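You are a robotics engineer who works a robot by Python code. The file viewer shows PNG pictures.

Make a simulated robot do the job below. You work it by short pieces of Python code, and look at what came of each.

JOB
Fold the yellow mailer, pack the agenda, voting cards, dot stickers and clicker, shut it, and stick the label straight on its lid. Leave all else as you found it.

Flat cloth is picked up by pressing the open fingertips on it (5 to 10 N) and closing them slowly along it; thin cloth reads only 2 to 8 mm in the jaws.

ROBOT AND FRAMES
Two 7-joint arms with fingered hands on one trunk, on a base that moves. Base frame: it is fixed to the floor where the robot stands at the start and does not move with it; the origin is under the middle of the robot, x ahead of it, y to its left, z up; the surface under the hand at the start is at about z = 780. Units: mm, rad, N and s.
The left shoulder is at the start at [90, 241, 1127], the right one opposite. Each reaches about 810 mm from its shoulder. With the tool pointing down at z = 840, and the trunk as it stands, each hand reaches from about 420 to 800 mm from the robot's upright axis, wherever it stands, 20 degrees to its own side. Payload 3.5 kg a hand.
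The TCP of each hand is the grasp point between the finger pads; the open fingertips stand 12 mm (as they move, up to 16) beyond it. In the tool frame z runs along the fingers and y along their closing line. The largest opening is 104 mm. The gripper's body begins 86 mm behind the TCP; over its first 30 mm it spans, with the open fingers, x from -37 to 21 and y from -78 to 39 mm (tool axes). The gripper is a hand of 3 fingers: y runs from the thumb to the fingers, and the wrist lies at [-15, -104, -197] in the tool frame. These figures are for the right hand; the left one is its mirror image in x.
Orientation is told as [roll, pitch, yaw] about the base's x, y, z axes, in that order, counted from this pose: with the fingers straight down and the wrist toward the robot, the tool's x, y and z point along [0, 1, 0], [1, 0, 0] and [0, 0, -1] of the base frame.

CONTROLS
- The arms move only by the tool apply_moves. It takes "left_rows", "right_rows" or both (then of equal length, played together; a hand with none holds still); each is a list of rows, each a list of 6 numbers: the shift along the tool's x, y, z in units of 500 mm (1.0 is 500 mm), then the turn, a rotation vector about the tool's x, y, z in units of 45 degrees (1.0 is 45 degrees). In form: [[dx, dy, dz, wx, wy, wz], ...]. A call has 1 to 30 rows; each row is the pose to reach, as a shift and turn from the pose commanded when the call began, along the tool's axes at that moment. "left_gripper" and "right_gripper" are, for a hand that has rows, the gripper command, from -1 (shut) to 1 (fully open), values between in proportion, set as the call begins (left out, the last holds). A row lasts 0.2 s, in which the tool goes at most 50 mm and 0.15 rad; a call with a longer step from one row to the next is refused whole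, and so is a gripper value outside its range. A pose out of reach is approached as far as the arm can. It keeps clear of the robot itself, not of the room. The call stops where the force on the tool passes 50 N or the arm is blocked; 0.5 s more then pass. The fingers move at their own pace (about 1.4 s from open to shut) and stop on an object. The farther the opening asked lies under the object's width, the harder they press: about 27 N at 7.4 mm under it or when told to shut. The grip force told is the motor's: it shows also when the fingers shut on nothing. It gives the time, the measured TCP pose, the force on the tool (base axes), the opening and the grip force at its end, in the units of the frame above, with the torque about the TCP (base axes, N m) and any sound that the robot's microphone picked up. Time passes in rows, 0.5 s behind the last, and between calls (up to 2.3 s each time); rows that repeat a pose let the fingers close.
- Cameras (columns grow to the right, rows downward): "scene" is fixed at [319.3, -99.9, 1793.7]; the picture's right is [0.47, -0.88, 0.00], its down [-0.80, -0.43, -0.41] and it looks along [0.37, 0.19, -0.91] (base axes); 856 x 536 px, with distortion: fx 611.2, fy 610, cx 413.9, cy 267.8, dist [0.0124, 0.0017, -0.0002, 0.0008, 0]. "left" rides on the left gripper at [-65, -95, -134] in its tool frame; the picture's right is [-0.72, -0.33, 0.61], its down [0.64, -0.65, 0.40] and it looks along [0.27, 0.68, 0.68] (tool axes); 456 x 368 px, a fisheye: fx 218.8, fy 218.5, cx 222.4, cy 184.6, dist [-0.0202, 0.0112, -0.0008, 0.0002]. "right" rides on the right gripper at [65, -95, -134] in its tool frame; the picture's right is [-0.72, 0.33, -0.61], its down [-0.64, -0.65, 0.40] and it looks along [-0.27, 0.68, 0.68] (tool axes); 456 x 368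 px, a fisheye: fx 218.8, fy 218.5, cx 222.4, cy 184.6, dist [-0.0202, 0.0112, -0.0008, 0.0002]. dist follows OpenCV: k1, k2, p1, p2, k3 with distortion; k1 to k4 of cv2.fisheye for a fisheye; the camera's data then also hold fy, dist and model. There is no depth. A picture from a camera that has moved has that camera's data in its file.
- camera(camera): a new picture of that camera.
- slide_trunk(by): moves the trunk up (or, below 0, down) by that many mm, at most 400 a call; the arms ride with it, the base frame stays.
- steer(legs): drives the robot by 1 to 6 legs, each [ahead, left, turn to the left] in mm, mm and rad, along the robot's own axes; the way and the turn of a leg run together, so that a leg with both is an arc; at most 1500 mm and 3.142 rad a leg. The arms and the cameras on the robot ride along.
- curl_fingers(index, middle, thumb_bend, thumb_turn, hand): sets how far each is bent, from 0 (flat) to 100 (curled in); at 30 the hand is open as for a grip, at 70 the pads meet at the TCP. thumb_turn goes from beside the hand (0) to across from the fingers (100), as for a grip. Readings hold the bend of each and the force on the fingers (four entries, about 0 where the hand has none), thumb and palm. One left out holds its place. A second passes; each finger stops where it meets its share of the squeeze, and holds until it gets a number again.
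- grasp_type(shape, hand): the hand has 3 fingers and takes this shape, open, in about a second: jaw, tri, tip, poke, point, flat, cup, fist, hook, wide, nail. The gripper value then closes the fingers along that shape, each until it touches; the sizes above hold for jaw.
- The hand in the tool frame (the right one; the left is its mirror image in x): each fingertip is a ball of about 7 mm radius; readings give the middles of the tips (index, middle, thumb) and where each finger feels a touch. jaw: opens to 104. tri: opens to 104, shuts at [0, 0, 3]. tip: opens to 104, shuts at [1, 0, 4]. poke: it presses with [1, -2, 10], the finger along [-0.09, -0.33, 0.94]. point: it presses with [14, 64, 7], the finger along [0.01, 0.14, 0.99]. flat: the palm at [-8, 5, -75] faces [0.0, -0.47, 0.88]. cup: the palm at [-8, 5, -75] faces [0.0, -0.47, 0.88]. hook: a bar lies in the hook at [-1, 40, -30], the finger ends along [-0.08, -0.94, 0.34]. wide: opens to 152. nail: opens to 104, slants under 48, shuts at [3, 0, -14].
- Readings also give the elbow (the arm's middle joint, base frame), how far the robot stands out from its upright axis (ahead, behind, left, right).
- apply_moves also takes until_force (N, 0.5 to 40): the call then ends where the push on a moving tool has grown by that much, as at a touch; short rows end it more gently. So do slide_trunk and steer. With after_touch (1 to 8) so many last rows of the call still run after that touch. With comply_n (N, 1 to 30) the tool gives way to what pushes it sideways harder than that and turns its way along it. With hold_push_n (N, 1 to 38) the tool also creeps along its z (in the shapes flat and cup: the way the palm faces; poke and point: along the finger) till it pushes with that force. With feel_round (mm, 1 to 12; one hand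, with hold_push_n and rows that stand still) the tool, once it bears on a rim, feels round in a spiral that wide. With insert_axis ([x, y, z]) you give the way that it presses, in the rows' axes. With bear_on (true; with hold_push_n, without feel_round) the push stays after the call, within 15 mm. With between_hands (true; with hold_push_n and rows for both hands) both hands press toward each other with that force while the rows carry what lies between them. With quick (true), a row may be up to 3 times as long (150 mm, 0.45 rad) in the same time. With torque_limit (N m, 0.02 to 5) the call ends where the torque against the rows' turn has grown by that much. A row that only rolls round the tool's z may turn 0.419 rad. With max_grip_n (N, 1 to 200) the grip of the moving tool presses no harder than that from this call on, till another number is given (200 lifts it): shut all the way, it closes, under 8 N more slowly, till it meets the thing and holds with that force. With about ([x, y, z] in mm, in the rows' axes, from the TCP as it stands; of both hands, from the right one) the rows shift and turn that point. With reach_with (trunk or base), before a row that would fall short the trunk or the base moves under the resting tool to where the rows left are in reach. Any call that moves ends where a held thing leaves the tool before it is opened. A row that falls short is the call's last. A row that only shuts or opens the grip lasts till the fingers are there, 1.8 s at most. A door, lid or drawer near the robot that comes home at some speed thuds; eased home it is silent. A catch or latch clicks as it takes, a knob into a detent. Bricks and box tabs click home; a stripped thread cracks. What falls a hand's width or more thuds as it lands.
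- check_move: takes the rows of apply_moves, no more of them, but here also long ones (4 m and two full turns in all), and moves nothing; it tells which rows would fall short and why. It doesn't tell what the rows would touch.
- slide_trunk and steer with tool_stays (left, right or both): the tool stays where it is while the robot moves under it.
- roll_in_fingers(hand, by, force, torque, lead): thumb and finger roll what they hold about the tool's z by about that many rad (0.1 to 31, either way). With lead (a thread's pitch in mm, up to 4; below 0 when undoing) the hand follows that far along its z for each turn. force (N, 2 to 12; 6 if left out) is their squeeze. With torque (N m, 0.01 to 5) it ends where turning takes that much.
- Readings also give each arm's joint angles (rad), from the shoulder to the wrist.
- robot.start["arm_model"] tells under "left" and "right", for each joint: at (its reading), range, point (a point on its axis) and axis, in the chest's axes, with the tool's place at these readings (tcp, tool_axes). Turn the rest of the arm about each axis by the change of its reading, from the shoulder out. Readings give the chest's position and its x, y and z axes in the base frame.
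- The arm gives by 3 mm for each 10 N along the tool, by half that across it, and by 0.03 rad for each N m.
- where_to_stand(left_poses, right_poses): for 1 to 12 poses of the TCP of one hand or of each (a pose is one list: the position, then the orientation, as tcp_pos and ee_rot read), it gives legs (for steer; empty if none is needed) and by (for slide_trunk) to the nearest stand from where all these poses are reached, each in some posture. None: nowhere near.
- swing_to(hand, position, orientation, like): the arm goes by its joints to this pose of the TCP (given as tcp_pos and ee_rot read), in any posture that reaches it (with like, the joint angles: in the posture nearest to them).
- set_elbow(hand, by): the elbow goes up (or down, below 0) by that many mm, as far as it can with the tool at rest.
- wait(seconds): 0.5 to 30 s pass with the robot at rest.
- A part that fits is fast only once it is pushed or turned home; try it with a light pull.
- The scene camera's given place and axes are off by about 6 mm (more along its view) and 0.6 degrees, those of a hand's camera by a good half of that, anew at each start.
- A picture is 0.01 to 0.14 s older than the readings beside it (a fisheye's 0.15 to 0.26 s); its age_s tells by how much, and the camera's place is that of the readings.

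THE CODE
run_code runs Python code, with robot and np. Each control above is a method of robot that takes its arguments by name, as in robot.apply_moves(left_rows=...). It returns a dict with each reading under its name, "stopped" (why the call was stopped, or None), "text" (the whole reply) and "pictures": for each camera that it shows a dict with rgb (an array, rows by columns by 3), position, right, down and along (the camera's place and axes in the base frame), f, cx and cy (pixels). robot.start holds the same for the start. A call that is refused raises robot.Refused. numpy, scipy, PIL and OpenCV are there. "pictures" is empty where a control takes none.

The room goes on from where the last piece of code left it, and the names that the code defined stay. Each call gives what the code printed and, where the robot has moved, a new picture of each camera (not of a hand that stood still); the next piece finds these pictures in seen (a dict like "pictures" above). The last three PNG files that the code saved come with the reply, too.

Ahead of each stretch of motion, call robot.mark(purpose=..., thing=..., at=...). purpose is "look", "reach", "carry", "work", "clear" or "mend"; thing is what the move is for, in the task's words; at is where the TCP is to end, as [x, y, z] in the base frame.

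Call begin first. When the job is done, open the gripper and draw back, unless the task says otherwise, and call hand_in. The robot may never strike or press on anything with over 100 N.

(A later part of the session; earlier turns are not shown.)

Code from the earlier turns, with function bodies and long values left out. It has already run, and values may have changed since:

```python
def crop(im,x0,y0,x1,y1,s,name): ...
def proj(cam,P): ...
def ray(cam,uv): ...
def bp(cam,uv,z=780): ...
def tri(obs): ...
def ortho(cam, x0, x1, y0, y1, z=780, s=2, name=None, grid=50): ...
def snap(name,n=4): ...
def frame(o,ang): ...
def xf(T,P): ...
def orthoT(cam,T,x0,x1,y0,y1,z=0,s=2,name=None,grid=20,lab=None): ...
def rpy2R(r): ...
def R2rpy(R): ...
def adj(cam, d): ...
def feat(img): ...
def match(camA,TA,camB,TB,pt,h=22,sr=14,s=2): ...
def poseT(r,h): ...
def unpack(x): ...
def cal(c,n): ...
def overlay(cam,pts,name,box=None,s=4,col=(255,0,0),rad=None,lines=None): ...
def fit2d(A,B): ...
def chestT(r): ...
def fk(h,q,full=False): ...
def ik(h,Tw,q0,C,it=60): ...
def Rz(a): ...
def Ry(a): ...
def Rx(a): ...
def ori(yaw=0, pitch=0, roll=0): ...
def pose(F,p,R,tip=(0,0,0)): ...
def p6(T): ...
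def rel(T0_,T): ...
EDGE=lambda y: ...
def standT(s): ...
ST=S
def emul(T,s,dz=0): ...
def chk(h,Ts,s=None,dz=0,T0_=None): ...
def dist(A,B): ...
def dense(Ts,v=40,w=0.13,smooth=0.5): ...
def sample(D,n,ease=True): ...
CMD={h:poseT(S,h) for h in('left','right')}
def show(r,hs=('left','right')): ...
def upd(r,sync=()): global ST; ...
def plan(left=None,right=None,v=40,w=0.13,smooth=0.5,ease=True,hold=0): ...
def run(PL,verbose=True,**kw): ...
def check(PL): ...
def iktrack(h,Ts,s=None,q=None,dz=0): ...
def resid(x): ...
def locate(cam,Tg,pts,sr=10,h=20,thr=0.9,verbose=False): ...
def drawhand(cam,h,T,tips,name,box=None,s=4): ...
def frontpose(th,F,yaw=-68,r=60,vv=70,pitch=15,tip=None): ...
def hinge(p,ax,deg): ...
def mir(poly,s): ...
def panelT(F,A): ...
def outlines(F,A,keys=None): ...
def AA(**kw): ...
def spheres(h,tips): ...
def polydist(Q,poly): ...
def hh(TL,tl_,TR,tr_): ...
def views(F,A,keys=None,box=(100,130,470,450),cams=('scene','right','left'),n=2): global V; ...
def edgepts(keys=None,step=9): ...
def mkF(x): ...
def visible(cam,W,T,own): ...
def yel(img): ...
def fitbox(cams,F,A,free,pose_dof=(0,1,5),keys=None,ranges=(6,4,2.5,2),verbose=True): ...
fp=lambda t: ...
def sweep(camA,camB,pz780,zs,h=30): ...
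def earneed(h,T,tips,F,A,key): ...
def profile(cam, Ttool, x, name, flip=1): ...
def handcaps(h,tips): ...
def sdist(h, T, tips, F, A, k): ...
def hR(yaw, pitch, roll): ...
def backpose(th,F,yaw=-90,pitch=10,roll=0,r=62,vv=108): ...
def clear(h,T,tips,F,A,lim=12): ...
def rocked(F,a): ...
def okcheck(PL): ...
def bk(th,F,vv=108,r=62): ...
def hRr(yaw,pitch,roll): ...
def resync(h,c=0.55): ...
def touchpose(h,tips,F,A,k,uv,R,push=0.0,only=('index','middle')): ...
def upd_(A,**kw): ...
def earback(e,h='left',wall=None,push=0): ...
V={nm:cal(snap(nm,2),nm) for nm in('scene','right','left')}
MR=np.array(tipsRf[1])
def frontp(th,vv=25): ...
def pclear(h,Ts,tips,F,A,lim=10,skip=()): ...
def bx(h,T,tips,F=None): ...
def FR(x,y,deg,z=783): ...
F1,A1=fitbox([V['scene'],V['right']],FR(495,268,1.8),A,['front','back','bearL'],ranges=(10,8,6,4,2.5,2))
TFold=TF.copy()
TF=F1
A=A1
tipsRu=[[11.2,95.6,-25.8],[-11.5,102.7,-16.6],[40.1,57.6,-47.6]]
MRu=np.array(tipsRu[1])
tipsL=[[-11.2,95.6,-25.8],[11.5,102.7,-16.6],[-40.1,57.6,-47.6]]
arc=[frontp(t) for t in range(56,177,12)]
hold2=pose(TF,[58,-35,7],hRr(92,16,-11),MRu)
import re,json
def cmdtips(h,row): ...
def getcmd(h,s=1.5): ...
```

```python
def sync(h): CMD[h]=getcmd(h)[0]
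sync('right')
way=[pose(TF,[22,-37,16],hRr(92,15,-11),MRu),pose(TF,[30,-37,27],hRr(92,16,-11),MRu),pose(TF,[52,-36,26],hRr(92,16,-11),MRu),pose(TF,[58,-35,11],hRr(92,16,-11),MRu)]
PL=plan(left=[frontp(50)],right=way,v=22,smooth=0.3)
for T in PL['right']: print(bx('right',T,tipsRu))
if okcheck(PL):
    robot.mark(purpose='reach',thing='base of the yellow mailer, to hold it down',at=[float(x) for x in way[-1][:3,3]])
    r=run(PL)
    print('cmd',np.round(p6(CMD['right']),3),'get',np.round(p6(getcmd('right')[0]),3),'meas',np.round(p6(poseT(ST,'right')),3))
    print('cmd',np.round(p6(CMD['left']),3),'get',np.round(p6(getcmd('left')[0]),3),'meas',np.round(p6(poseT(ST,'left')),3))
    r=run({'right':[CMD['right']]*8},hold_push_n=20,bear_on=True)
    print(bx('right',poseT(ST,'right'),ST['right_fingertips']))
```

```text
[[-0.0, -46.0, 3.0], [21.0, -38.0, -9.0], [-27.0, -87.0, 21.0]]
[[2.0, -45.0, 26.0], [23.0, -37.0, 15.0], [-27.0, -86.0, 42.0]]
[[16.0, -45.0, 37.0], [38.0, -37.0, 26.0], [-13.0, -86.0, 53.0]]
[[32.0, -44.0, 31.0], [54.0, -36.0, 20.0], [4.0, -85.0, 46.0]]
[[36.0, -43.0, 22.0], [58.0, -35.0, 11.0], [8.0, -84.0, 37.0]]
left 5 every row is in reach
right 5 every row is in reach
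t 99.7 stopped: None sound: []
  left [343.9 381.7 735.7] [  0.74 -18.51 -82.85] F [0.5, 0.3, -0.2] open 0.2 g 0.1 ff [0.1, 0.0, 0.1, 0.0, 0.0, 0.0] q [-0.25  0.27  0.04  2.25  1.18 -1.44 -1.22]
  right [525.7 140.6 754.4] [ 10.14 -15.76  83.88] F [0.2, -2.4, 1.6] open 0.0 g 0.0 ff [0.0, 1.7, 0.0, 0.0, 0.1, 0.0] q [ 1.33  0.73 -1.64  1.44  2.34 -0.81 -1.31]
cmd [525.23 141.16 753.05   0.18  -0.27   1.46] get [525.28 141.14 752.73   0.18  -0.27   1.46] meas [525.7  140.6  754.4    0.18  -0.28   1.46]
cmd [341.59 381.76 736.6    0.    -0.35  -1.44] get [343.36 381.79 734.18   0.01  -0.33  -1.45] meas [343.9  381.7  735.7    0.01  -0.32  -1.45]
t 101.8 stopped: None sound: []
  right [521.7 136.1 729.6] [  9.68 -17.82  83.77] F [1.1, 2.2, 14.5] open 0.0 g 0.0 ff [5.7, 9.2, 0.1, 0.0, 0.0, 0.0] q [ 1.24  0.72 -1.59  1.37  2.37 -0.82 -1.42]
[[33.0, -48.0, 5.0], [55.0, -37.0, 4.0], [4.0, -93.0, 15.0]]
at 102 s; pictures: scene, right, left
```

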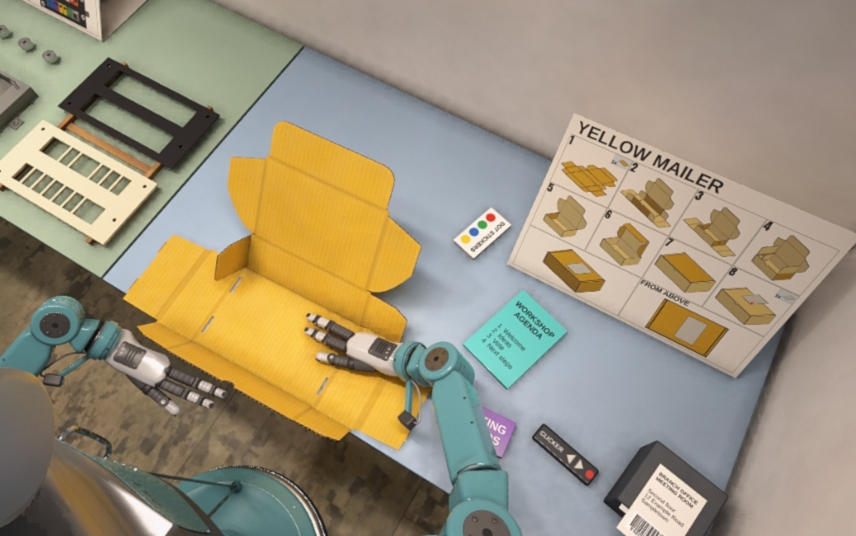

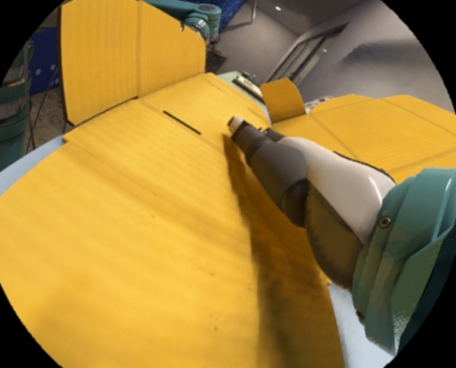

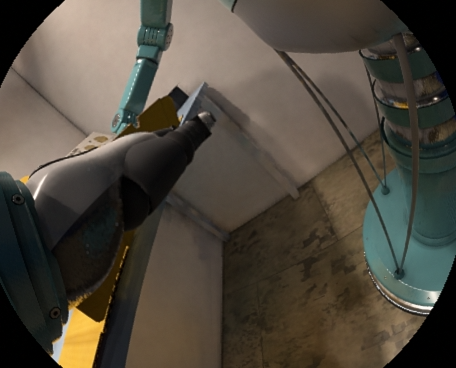

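```python
def run(PL,verbose=True,resync_=True,**kw):
    n=len(next(iter(PL.values())));nc=int(np.ceil(n/30));sz=int(np.ceil(n/nc))
    for i in range(0,n,sz):
        a={h+'_rows':[rel(CMD[h],T) for T in Ts[i:i+sz]] for h,Ts in PL.items()}
        r=robot.apply_moves(**a,**kw);upd(r)
        for h,Ts in PL.items():
            Tl=Ts[i:i+sz][-1];e=dist(Tl,poseT(r,h));CMD[h]=Tl
            if (e[0]>6 or e[1]>0.06) and not r['stopped'] and 'hold_push_n' not in kw: print('!! off by',h,np.round(e,2))
        if r['stopped']: break
    if resync_:
        for h in PL: sync(h)
    if verbose: show(r,PL.keys())
    return r
def refit(free,cams=('scene','right'),rg=(6,4,2.5,2),F0=None,A0=None,showc=None,dof=(0,1,5),keys=None,box=(100,130,470,450)):
    global TF,A,V
    V={nm:cal(snap(nm,2),nm) for nm in set(cams)|set(showc or ())}
    TF,A=fitbox([V[c] for c in cams],TF if F0 is None else F0,A if A0 is None else A0,free,pose_dof=dof,ranges=rg,keys=keys)
    for nm in (showc if showc is not None else cams): overlay(V[nm],[],nm[0]+'.png',box if nm=='scene' else None,3 if nm=='scene' else 2,col=(0,0,255),lines=outlines(TF,A))
sync('left');sync('right')
refit(['front','back','bearL'],showc=('scene',))
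print(ST['right_fingertips'],ST['left_fingertips'])
print(bx('right',poseT(ST,'right'),ST['right_fingertips']),bx('left',poseT(ST,'left'),ST['left_fingertips']))
for t in (130,150,165,176): print(t,clear('right',poseT(ST,'right'),ST['right_fingertips'],TF,upd_(A,front=t),15))
```

```text
fit [496.7 268.3 783.    0.    0.    0.4] {'front': (np.float64(60.8), 0.2), 'back': (np.float64(56.0), 0.1), 'bearL': (np.float64(79.4), 0.5)} n [357, 294] med 0.74
[[11.5, 98.9, -27.7], [-10.0, 111.6, -27.0], [39.6, 56.8, -47.3]] [[-11.2, 95.6, -25.8], [11.5, 102.7, -16.6], [-40.1, 57.6, -47.6]]
[[27.0, -47.0, 5.0], [50.0, -36.0, 4.0], [-2.0, -91.0, 15.0]] [[-154.0, 31.0, 7.0], [-130.0, 25.0, 1.0], [-188.0, 71.0, 15.0]]
130 ['base-middle -3', 'outR-thumb1 7', 'table-middle -0']
150 ['base-middle -3', 'outR-thumb1 7', 'table-middle -0']
165 ['base-middle -3', 'front-thumb -1', 'fearR-thumb 7', 'outR-thumb1 7', 'table-middle -0']
176 ['base-middle -3', 'front-thumb -0', 'fearR-thumb 9', 'outR-thumb1 7', 'table-middle -0']
at 102 s; pictures: scene, s.png
```

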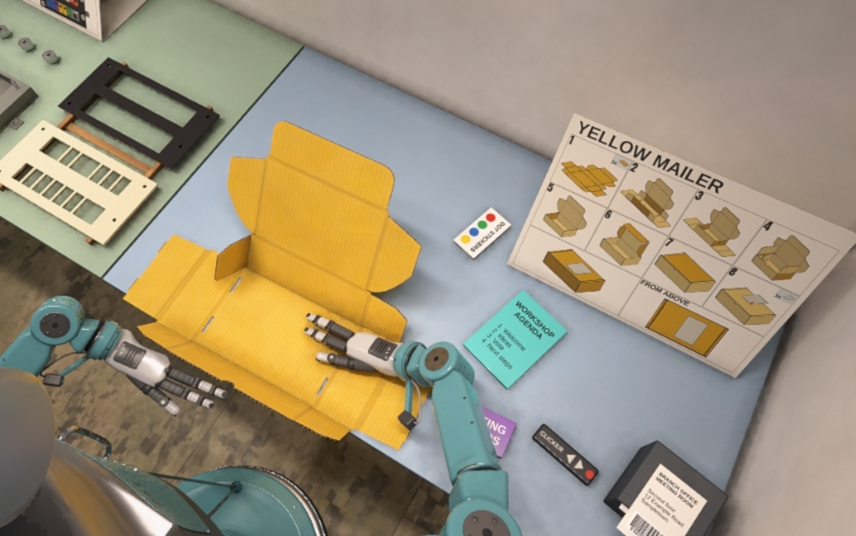

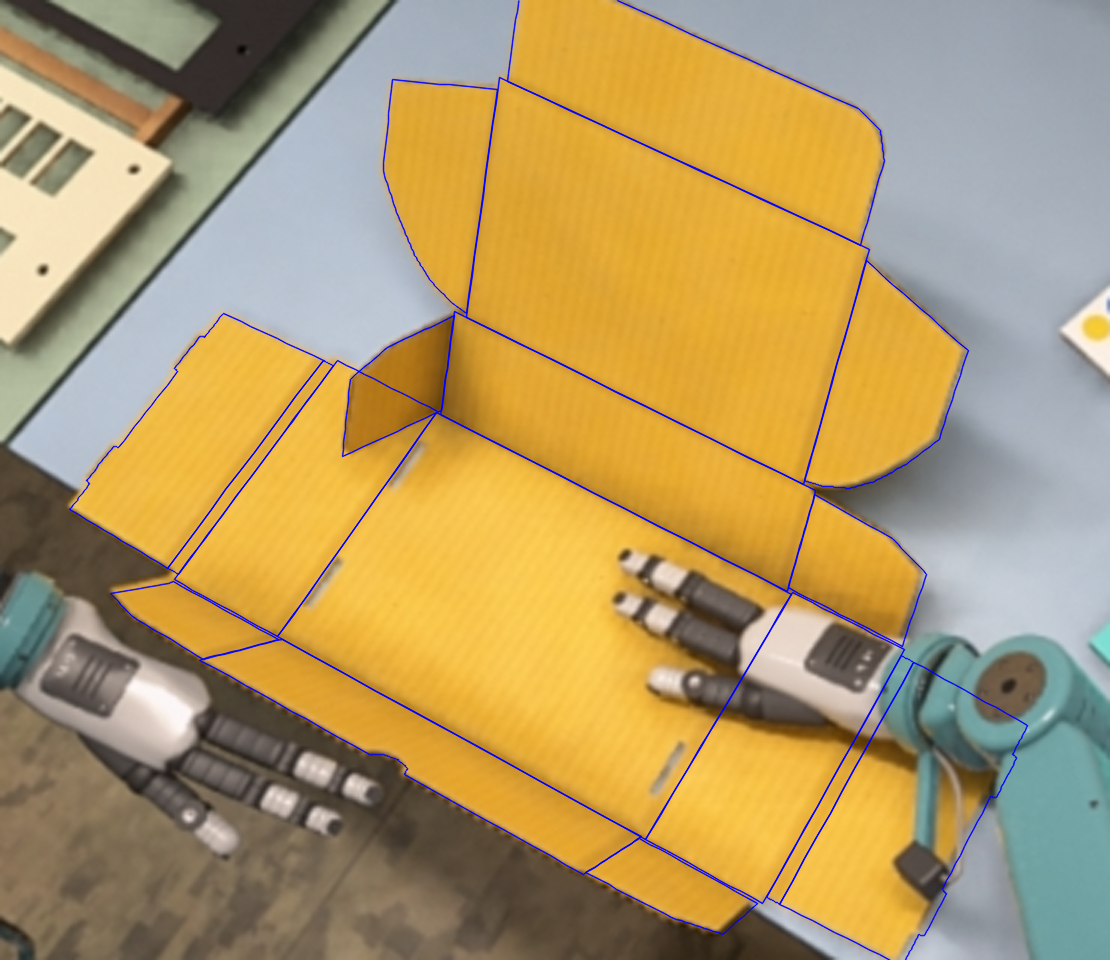

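```python
robot.mark(purpose='work',thing='front wall of the yellow mailer (fold it well over)',at=[float(x) for x in frontp(176)[:3,3]])
r=upd(robot.curl_fingers(thumb_bend=92,hand='right'));show(r,['right'])
print(ST['right_fingertips'],ST['right_bend'],ST['right_shape'],ST.get('right_still pressing with'))
print(bx('right',poseT(ST,'right'),ST['right_fingertips']))
for t in (150,160,165,170,176): print(t,clear('right',poseT(ST,'right'),ST['right_fingertips'],TF,upd_(A,front=t),15))
```

```text
t 103.1 stopped: None sound: []
  right [521.3 138.6 731.1] [  9.74 -18.05  83.77] F [2.2, 3.4, 17.0] open 62.0 g 7.9 ff [5.6, 10.8, 0.0, 0.0, 0.0, 0.0] q [ 1.24  0.72 -1.59  1.37  2.37 -0.82 -1.43]
[[11.9, 97.7, -25.4], [-10.5, 109.0, -25.0], [55.6, 40.3, -52.9]] [0.0, 0.0, 92.0, 4.0] fingers None
[[26.0, -45.0, 4.0], [49.0, -36.0, 4.0], [-20.0, -105.0, 19.0]]
150 ['base-middle -4', 'front-thumb 5', 'fearR-thumb 8', 'outR-thumb1 9', 'table-middle -1']
160 ['base-middle -4', 'front-thumb -6', 'fearR-thumb -4', 'outR-thumb1 9', 'table-middle -1']
165 ['base-middle -4', 'front-thumb -8', 'fearR-thumb -8', 'outR-thumb1 9', 'table-middle -1']
170 ['base-middle -4', 'front-thumb -2', 'fearR-thumb -2', 'outR-thumb1 9', 'table-middle -1']
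176 ['base-middle -4', 'front-thumb 5', 'fearR-thumb 6', 'outR-thumb1 9', 'table-middle -1']
at 103 s; pictures: scene, right
```

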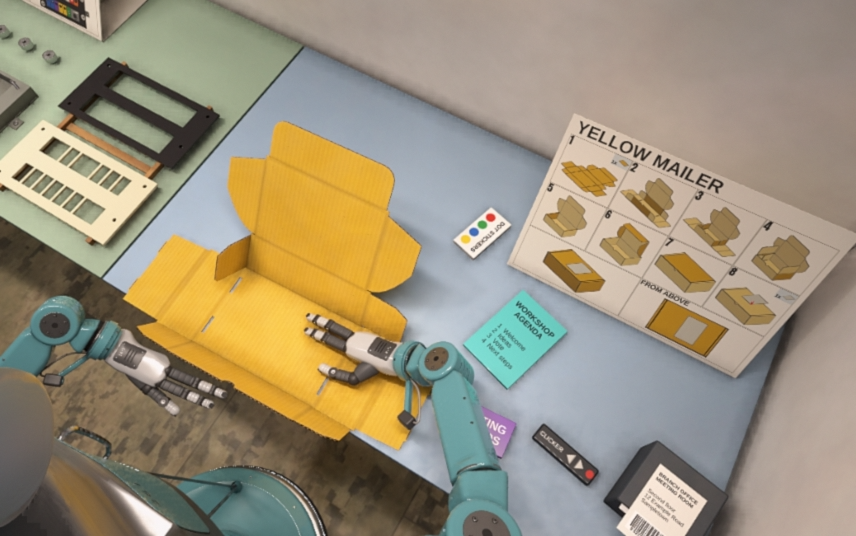

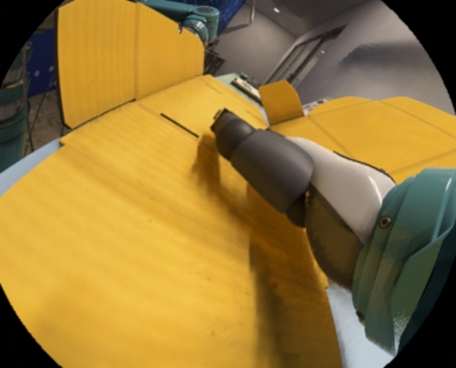

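```python
tipsRp=[[11.5,98.9,-27.7],[-10.0,111.6,-27.0],[39.6,56.8,-47.3]]
h3=pose(TF,[64,-36,9],hRr(90,15,-11),MRu)
h3p=h3.copy();h3p[2,3]-=20
print(clear('right',h3,tipsRu,TF,upd_(A,front=168),20),clear('right',h3p,tipsRp,TF,upd_(A,front=168),20))
robot.mark(purpose='mend',thing='hold on the base of the yellow mailer',at=[float(x) for x in h3[:3,3]])
sync('right')
print(bx('right',CMD['right'],tipsRu))
way=[pose(TF,[49,-38,16],hRr(91,15,-11),MRu),pose(TF,[52,-37,25],hRr(91,15,-11),MRu),pose(TF,[62,-36,25],hRr(90,15,-11),MRu),pose(TF,[64,-36,15],hRr(90,15,-11),MRu)]
PL=plan(right=way,v=22,smooth=0.2)
for T in PL['right']: print(bx('right',T,tipsRu))
print(okcheck(PL))
```

```text
['base-middle 2', 'front-thumb 18', 'back-middle 11', 'table-middle 4'] ['base-middle -6', 'front-thumb 10', 'back-middle 8', 'bearR-palm 17', 'outR-thumb1 11', 'table-middle -3']
[[24.0, -49.0, -11.0], [46.0, -41.0, -22.0], [-5.0, -90.0, 5.0]]
[[25.0, -48.0, -3.0], [47.0, -40.0, -13.0], [-4.0, -89.0, 13.0]]
[[26.0, -47.0, 13.0], [48.0, -39.0, 3.0], [-3.0, -87.0, 30.0]]
[[28.0, -45.0, 29.0], [50.0, -38.0, 19.0], [-1.0, -86.0, 46.0]]
[[40.0, -44.0, 33.0], [61.0, -36.0, 22.0], [10.0, -83.0, 49.0]]
[[42.0, -43.0, 26.0], [64.0, -36.0, 15.0], [12.0, -83.0, 42.0]]
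right 5 every row is in reach
True
at 103 s; pictures: scene
```

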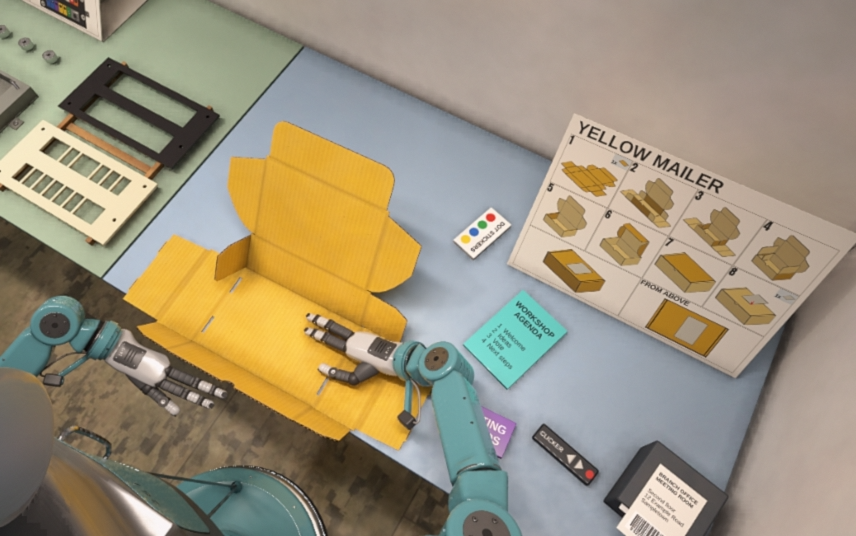

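```python
way=[pose(TF,[47,-39,18],hRr(91,15,-11),MRu),pose(TF,[50,-38,26],hRr(91,15,-11),MRu),pose(TF,[62,-36,25],hRr(90,15,-11),MRu),pose(TF,[65,-36,16],hRr(90,15,-11),MRu)]
PL=plan(right=way,v=22,smooth=0.2)
r=run(PL)
r=upd(robot.grasp_type(shape='flat',hand='right'));print(ST['right_fingertips'],ST['right_finger forces'])
sync('right')
r=run({'right':[CMD['right']]*8},hold_push_n=20,bear_on=True)
print(bx('right',poseT(ST,'right'),ST['right_fingertips']))
refit(['front','back','bearL'],showc=('scene',))
for t in (150,160,165,170,176): print(t,clear('right',poseT(ST,'right'),ST['right_fingertips'],TF,upd_(A,front=t),15))
```

```text
t 104.6 stopped: None sound: []
  right [534.5 140.3 760. ] [ 10.2  -14.27  82.96] F [0.5, 1.3, 0.0] open 61.0 g 0.0 ff [0.1, 0.1, 0.0, 0.0, 0.1, 0.0] q [ 1.34  0.72 -1.61  1.42  2.28 -0.83 -1.25]
[[11.9, 95.4, -24.0], [-11.3, 105.3, -20.4], [40.8, 56.5, -46.0]] [0.0, 0.1, 0.0, 0.0, 0.1, 0.0]
t 107.6 stopped: None sound: []
  right [531.  134.3 732.7] [  9.85 -16.96  82.68] F [1.2, 2.3, 14.2] open 0.1 g 0.1 ff [5.8, 8.3, 0.0, 0.1, 0.0, 0.0] q [ 1.23  0.71 -1.55  1.35  2.32 -0.84 -1.38]
[[39.0, -48.0, 6.0], [62.0, -38.0, 4.0], [7.0, -93.0, 17.0]]
fit [495.8 265.8 783.    0.    0.    0.3] {'front': (np.float64(60.2), 0.2), 'back': (np.float64(56.8), 0.1), 'bearL': (np.float64(79.6), 0.5)} n [355, 309] med 0.81
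150 ['base-middle -3', 'back-middle 10', 'outR-thumb1 10', 'table-middle -1']
160 ['base-middle -3', 'front-thumb 11', 'back-middle 10', 'outR-thumb1 10', 'table-middle -1']
165 ['base-middle -3', 'front-thumb 7', 'back-middle 10', 'outR-thumb1 10', 'table-middle -1']
170 ['base-middle -3', 'front-thumb 6', 'back-middle 10', 'outR-thumb1 10', 'table-middle -1']
176 ['base-middle -3', 'front-thumb 8', 'back-middle 10', 'outR-thumb1 10', 'table-middle -1']
at 108 s; pictures: scene, right, s.png
```

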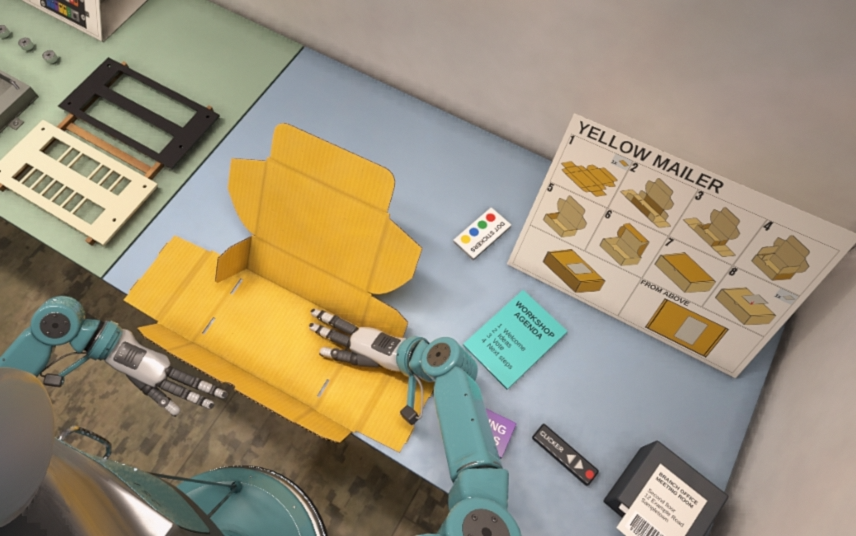

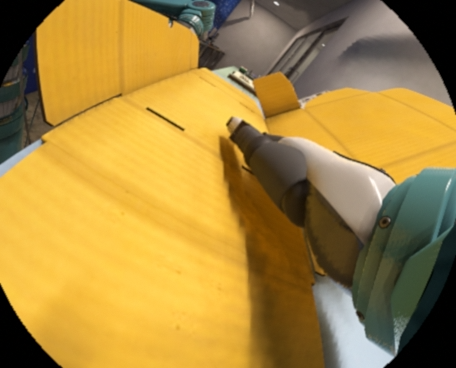

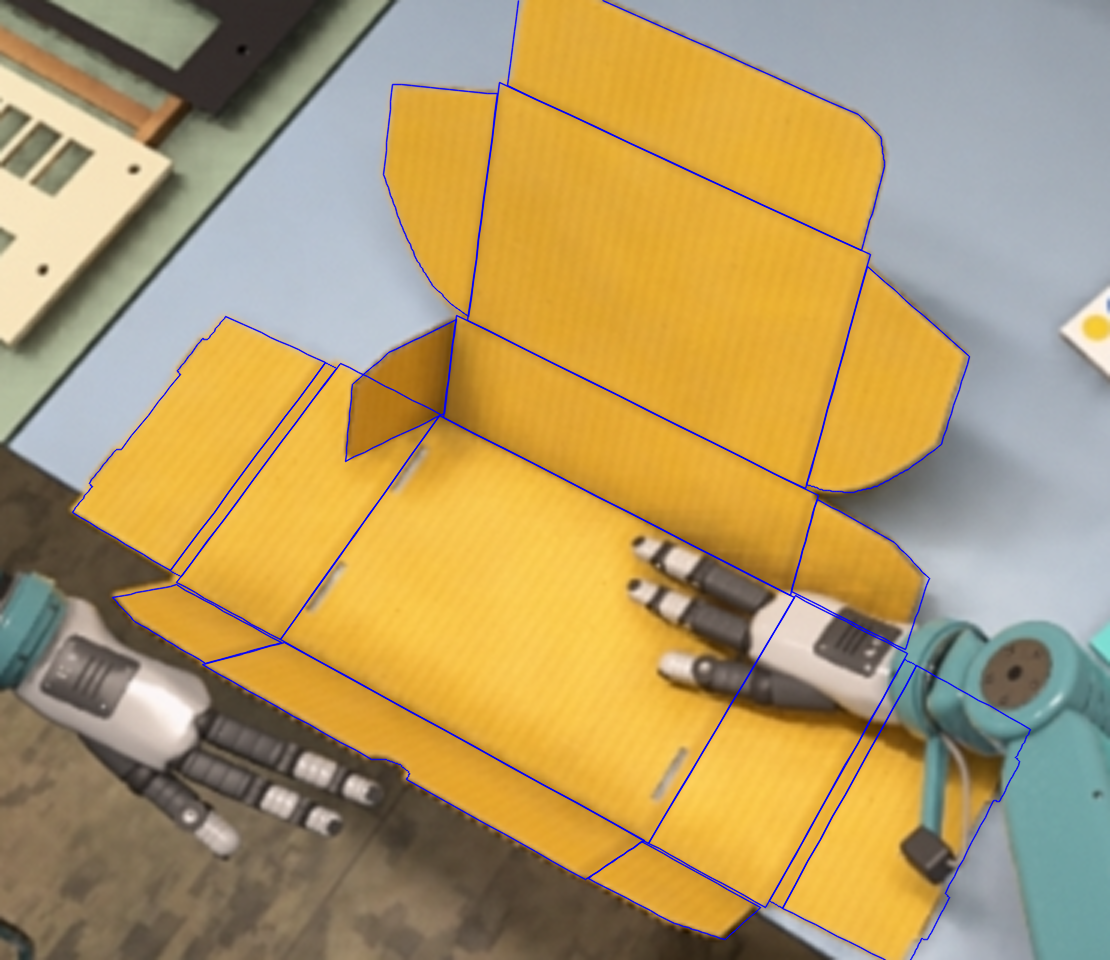

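```python
sync('left')
def contact(h,T,tips,F,A,k):
    d,N=sdist(h,T,tips,F,A,k);i=d.argmin();P=spheres(h,tips)[0];return N[i],xf(np.linalg.inv(panelT(F,A)[k])@T,P[i]).round().tolist(),round(float(d[i]),1)
TR=poseT(ST,'right');trp=ST['right_fingertips']
ths=list(range(56,177,12))
vvf=lambda t:np.interp(t,[56,100,176],[10,-28,-28])
arc=[frontp(t,vvf(t)) for t in ths]
for t,T in zip(ths,arc): print(t,contact('left',T,tipsL,TF,upd_(A,front=t),'front'),hh(T,tipsL,TR,trp),clear('left',T,tipsL,TF,upd_(A,front=t),10))
PL=plan(left=arc,v=18);print(okcheck(PL))
```

```text
56 ('palm', [-153.0, 102.0, -17.0], 1.2) ('middle', 'thumb', 148) ['front-palm 1', 'fearL-palm 3']
68 ('palm', [-159.0, 91.0, -16.0], 1.2) ('middle', 'thumb', 134) ['front-palm 1', 'fearL-palm 7']
80 ('middle', [-120.0, -14.0, -10.0], 1.2) ('middle', 'thumb', 116) ['front-middle 1']
92 ('middle', [-123.0, -24.0, -10.0], 1.2) ('middle', 'thumb', 105) ['front-middle 1']
104 ('middle', [-127.0, -30.0, -10.0], 1.2) ('middle', 'thumb', 94) ['front-middle 1']
116 ('middle', [-130.0, -30.0, -10.0], 1.2) ('middle', 'thumb', 86) ['front-middle 1']
128 ('middle', [-133.0, -30.0, -10.0], 1.2) ('middle', 'thumb', 77) ['front-middle 1']
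140 ('middle', [-136.0, -30.0, -10.0], 1.2) ('middle', 'thumb', 68) ['front-middle 1']
152 ('middle', [-139.0, -30.0, -10.0], 1.2) ('middle', 'thumb', 60) ['front-middle 1']
164 ('middle', [-142.0, -29.0, -10.0], 1.2) ('middle', 'thumb', 54) ['front-middle 1']
176 ('middle', [-144.0, -29.0, -10.0], 1.2) ('middle', 'index', 45) ['base-middle 7', 'front-middle 1', 'table-middle 10']
left 10 every row is in reach
True
at 108 s; pictures: scene
```

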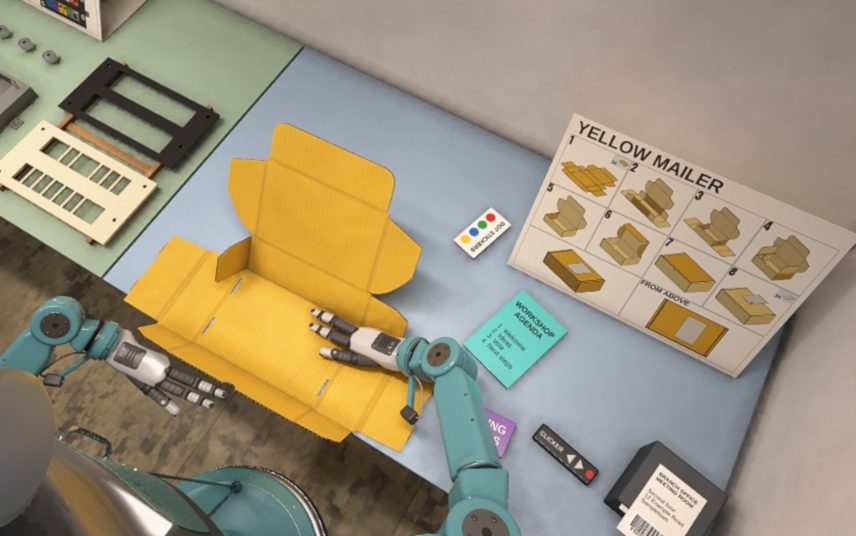

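```python
def frontp(th,vv=25,push=0):
    yaw=np.interp(th,[60,120,176],[-82,-78,-76]);pitch=np.interp(th,[60,120,176],[20,14,8])
    return touchpose('left',tipsL,TF,upd_(A,front=th),'front',(-80-np.interp(th,[60,176],[44,50]),vv),hR(yaw,pitch,0),push)
arc=[frontp(t,vvf(t),np.interp(t,[100,176],[0,6])) for t in range(56,177,12)]+[frontp(176,-28,9)]
PL=plan(left=arc,v=18,smooth=0.3)
robot.mark(purpose='work',thing='front wall of the yellow mailer (fold it well over)',at=[float(x) for x in arc[-1][:3,3]])
if okcheck(PL):
    r=run(PL)
    print(bx('left',poseT(ST,'left'),ST['left_fingertips']),ST['right_contact_force'])
    views(TF,upd_(A,front=176),cams=('scene','right'))
```

```text
left 11 every row is in reach
!! off by left [7.65 0.07]
t 110.3 stopped: None sound: []
  left [437.6 329.3 764.3] [  0.86 -11.   -78.15] F [-12.7, 5.2, 9.6] open 0.2 g 0.1 ff [4.1, 12.1, 0.0, 0.0, 0.0, 0.1] q [ 0.18  0.26 -0.26  2.14  0.91 -1.47 -0.8 ]
[[-53.0, -28.0, 26.0], [-39.0, -40.0, 37.0], [-88.0, 9.0, 38.0]] [5.7, 3.5, 21.6]
at 110 s; pictures: scene, right, left, s.png, r.png
```

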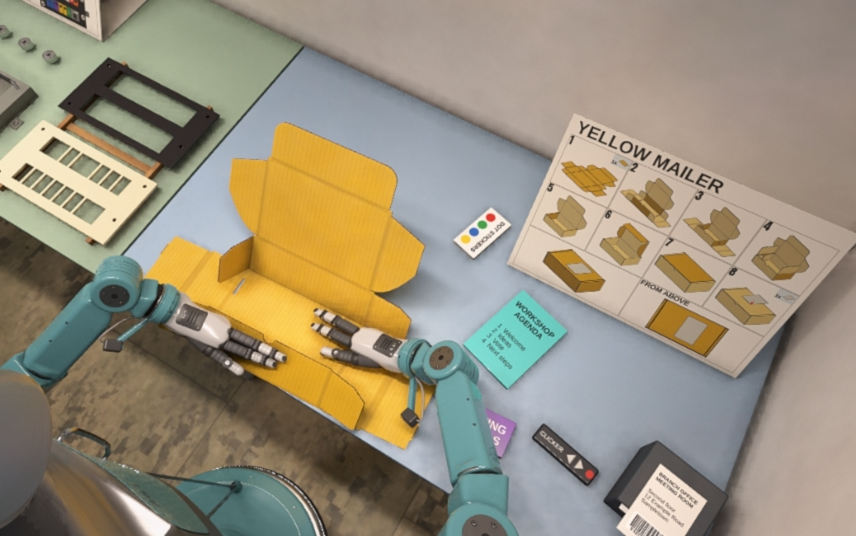

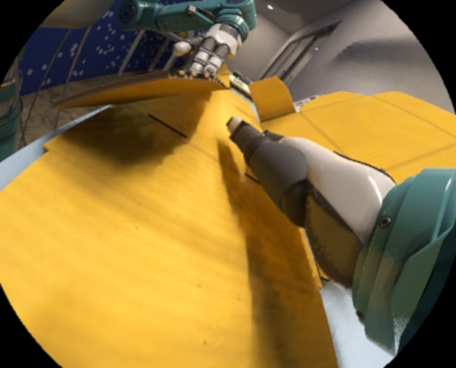

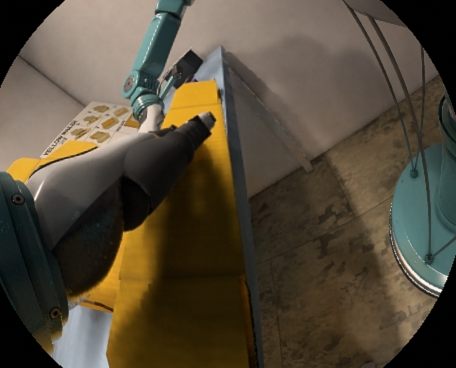

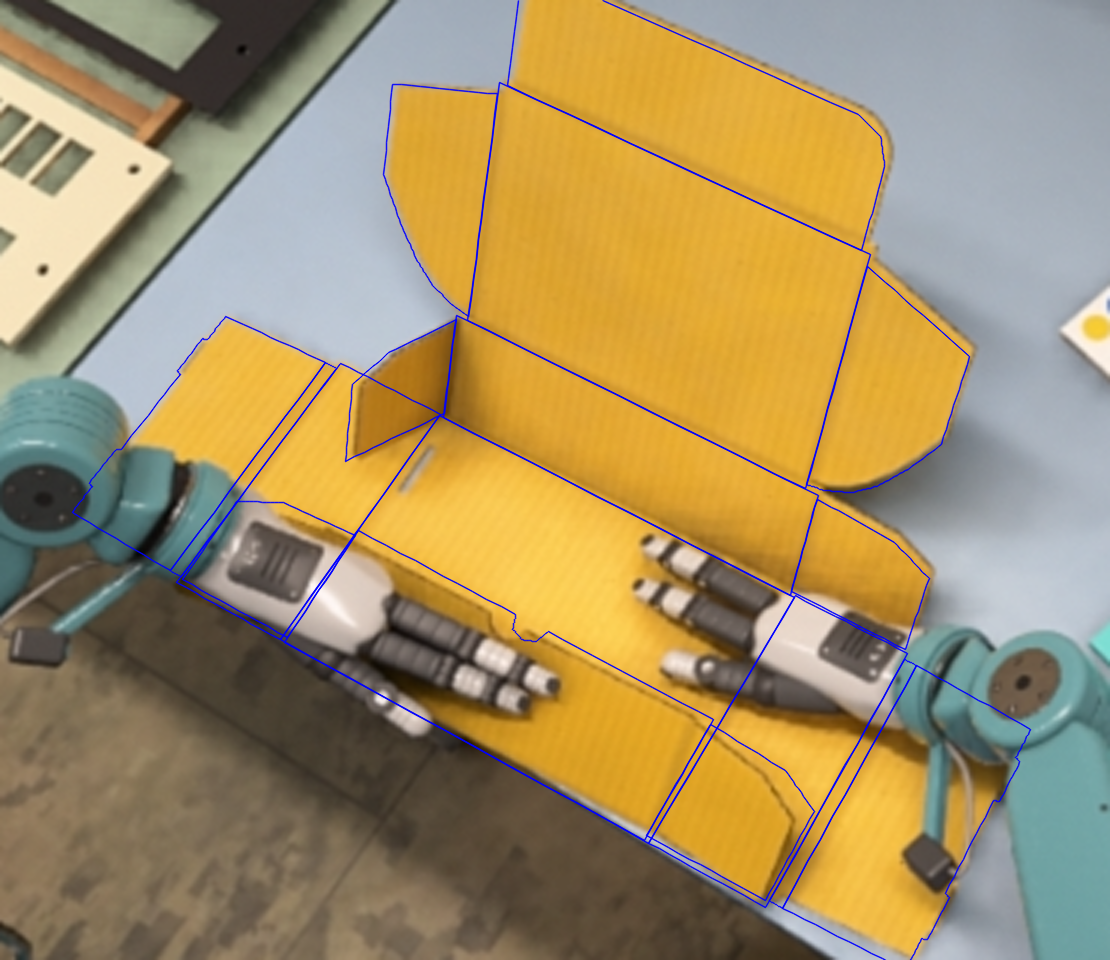

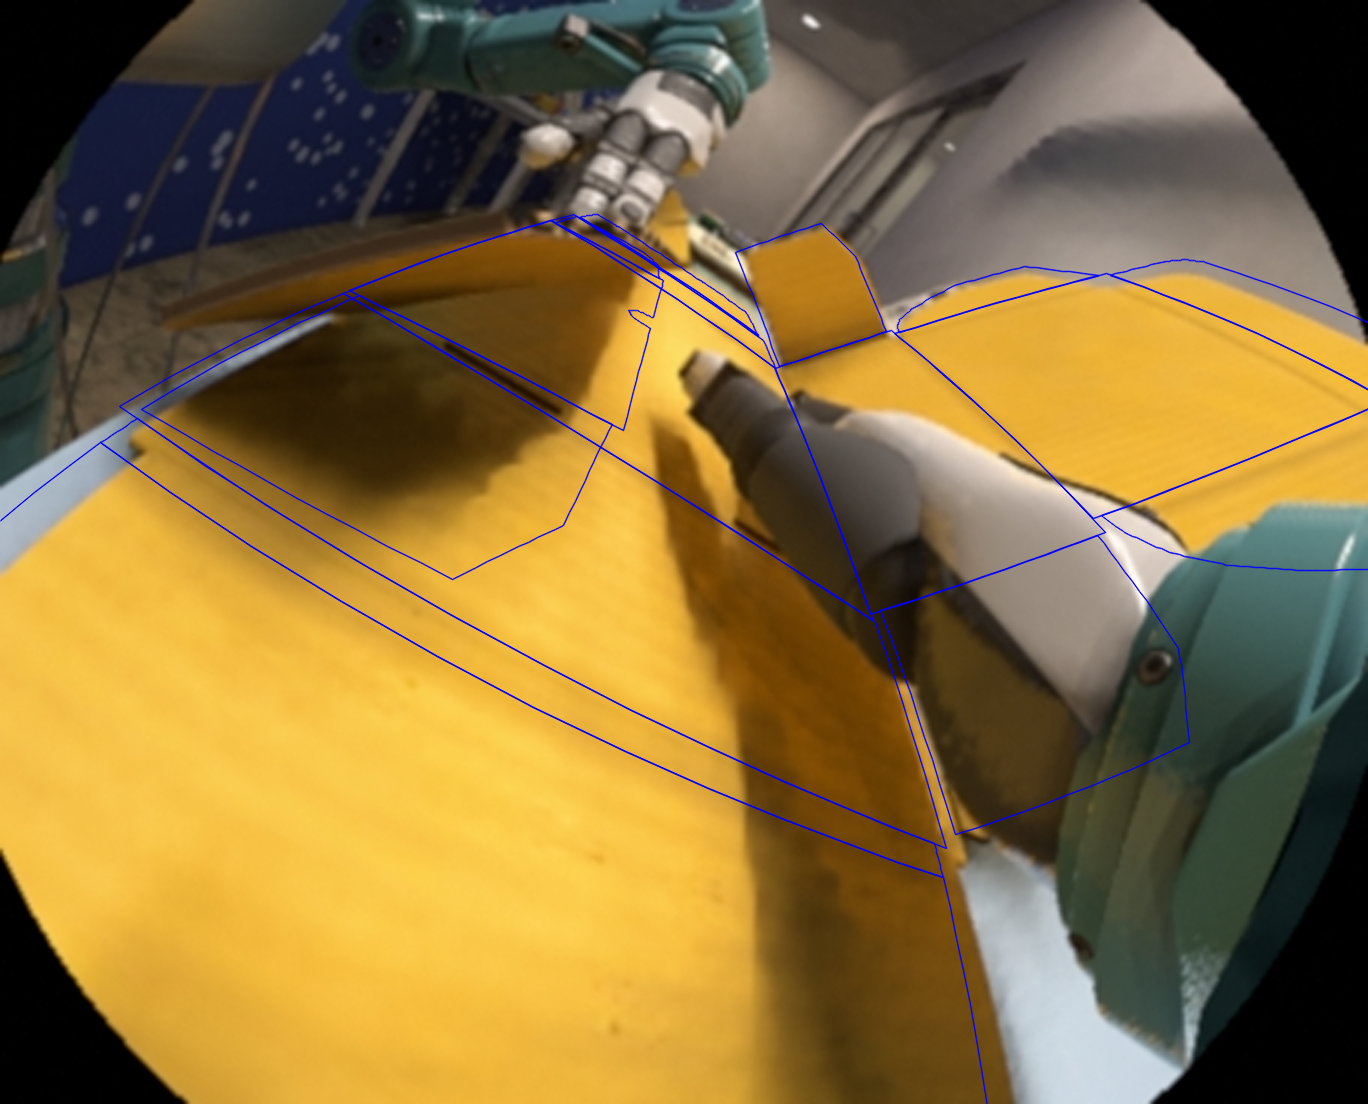

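```python
refit(['front','back','bearL'],cams=('scene','right','left'),A0=upd_(A,front=142),F0=FR(500,263,1.5),rg=(8,6,4,2.5,2),showc=('scene',))
crop(V['right']['rgb'],30,30,290,180,5,'r.png')
crop(V['left']['rgb'],60,60,290,368,4,'l.png')
print(ST['left_touch'],ST['left_fingertips'],ST['left_ft_torque'],bx('left',poseT(ST,'left'),ST['left_fingertips']))
```

```text
fit [498.1 261.8 783.    0.    0.    1.5] {'front': (np.float64(144.8), 0.4), 'back': (np.float64(54.9), 0.1), 'bearL': (np.float64(81.4), 0.5)} n [292, 264, 161] med 0.82
[[-10.3, 97.9, -23.2], [2.3, 114.6, -32.5], None] [[-12.6, 97.5, -27.0], [-1.4, 114.3, -34.7], [-40.1, 57.6, -47.6]] [-1.25, -0.87, -1.33] [[-55.0, -22.0, 26.0], [-42.0, -35.0, 37.0], [-90.0, 15.0, 38.0]]
at 110 s; pictures: s.png, r.png, l.png
```

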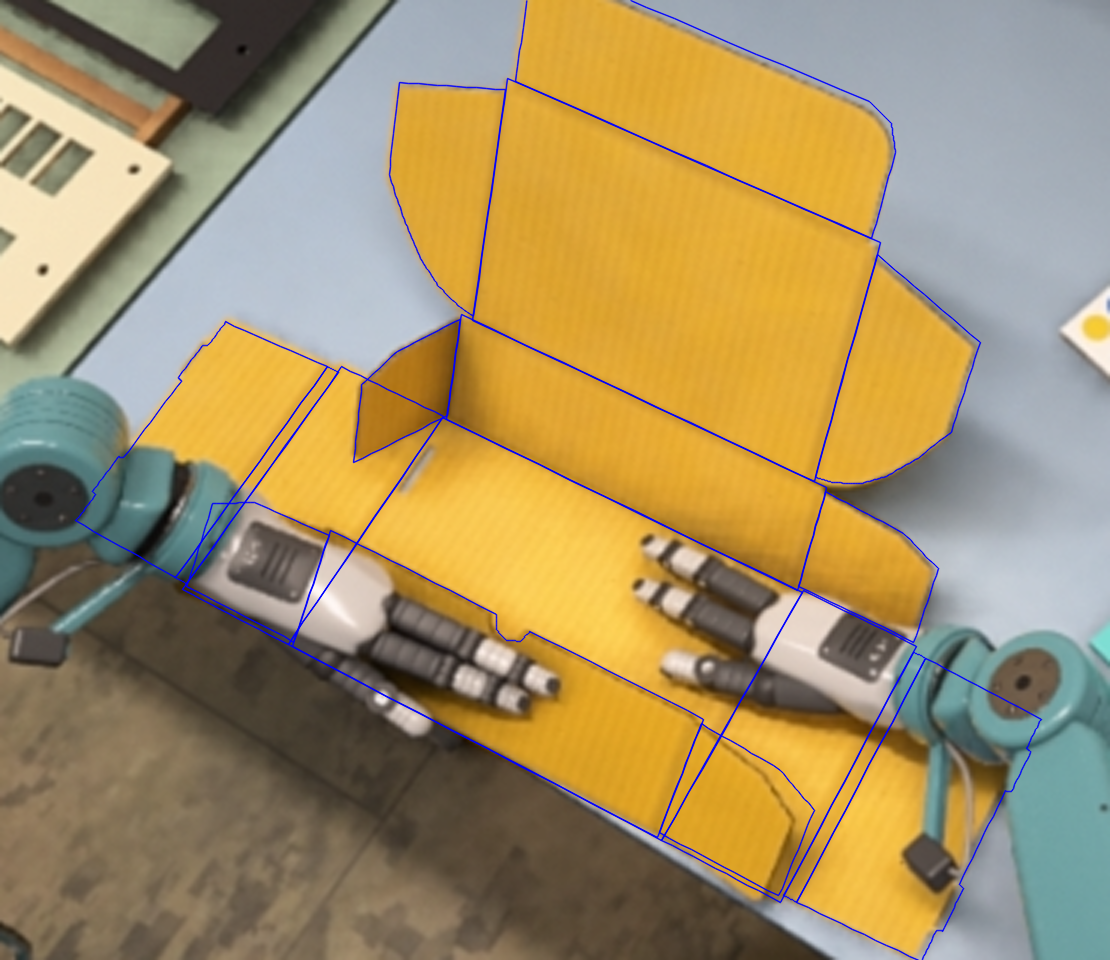

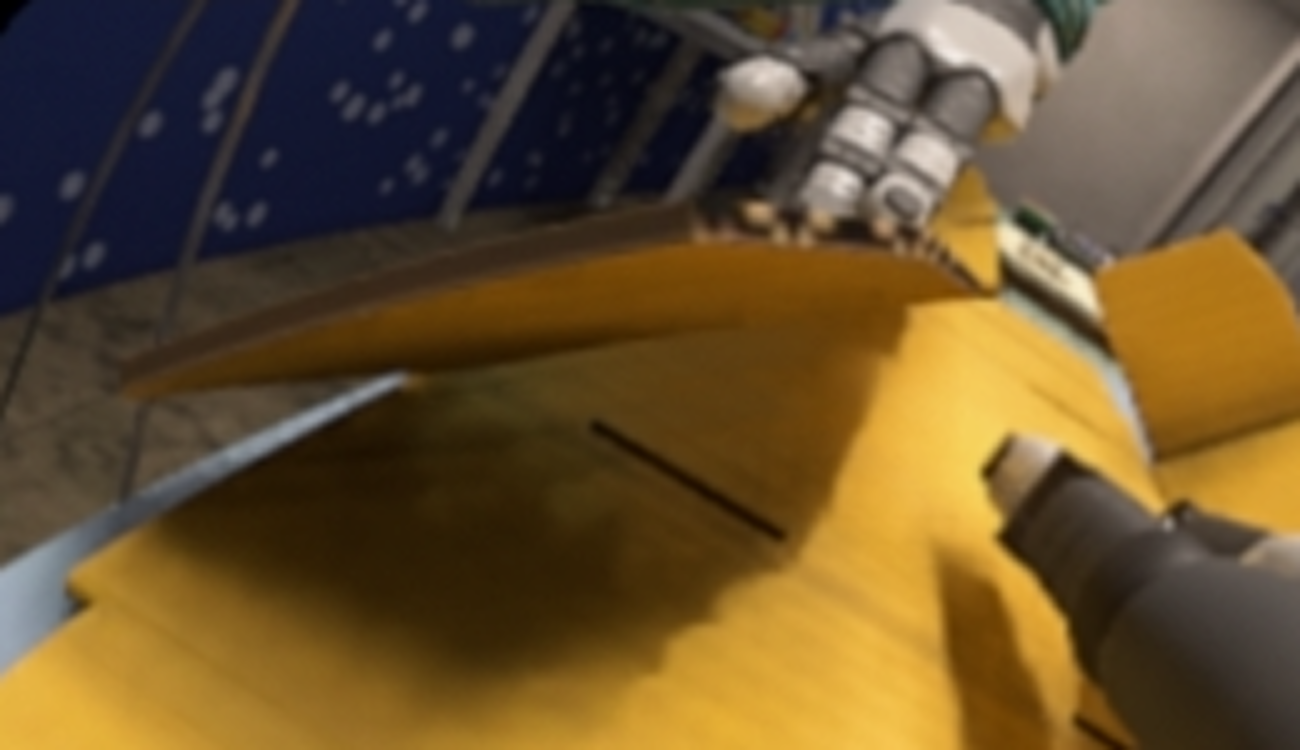

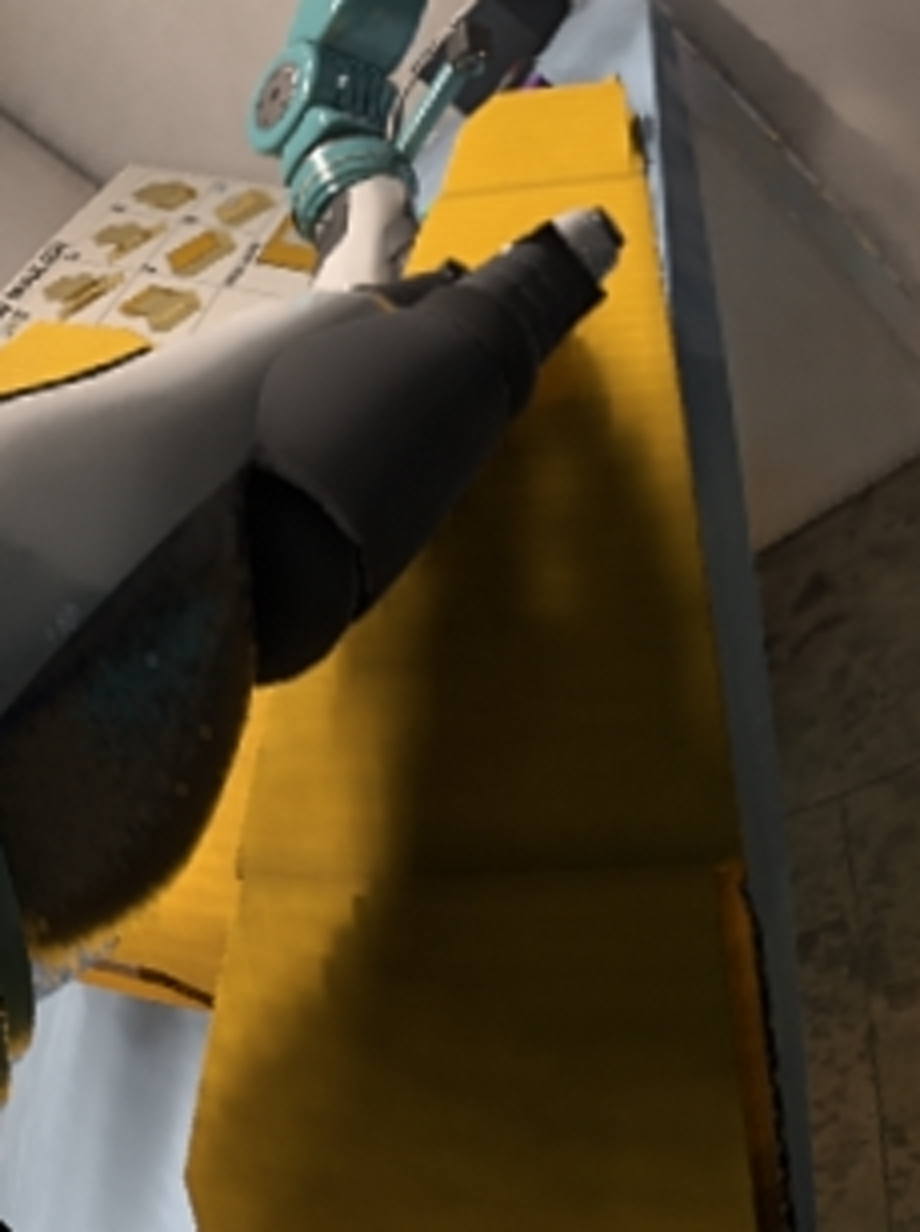

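```python
sync('left')
back=[frontp(t,vvf(t),p) for t,p in ((165,4),(150,2),(135,0),(120,0),(105,0),(92,0),(82,0),(74,0),(66,0),(60,0))]
PL=plan(left=back,v=15,smooth=0.3)
robot.mark(purpose='clear',thing='front wall of the yellow mailer',at=[float(x) for x in back[-1][:3,3]])
if okcheck(PL):
    r=run(PL)
    refit(['front','back','bearL','fearL','fearR'],cams=('scene','right'),A0=upd_(A,front=72,fearL=-8,fearR=-8),rg=(8,6,4,2.5,2))
```

```text
left 10 every row is in reach
t 113.6 stopped: None sound: []
  left [350.8 350.1 750.1] [  0.29 -19.88 -80.67] F [-0.5, 0.0, 0.4] open 95.9 g 0.1 ff [0.1, 0.0, 0.0, 0.1, 0.0, 0.0] q [-0.2   0.36 -0.12  2.29  1.13 -1.28 -1.05]
fit [499.7 261.6 783.    0.    0.    1.2] {'front': (np.float64(74.3), 0.2), 'back': (np.float64(57.2), 0.1), 'bearL': (np.float64(79.8), 0.6), 'fearL': (np.float64(0.9), 0.4), 'fearR': (np.float64(2.0), 0.4)} n [394, 309] med 0.76
at 114 s; pictures: scene, right, left, s.png, r.png
```

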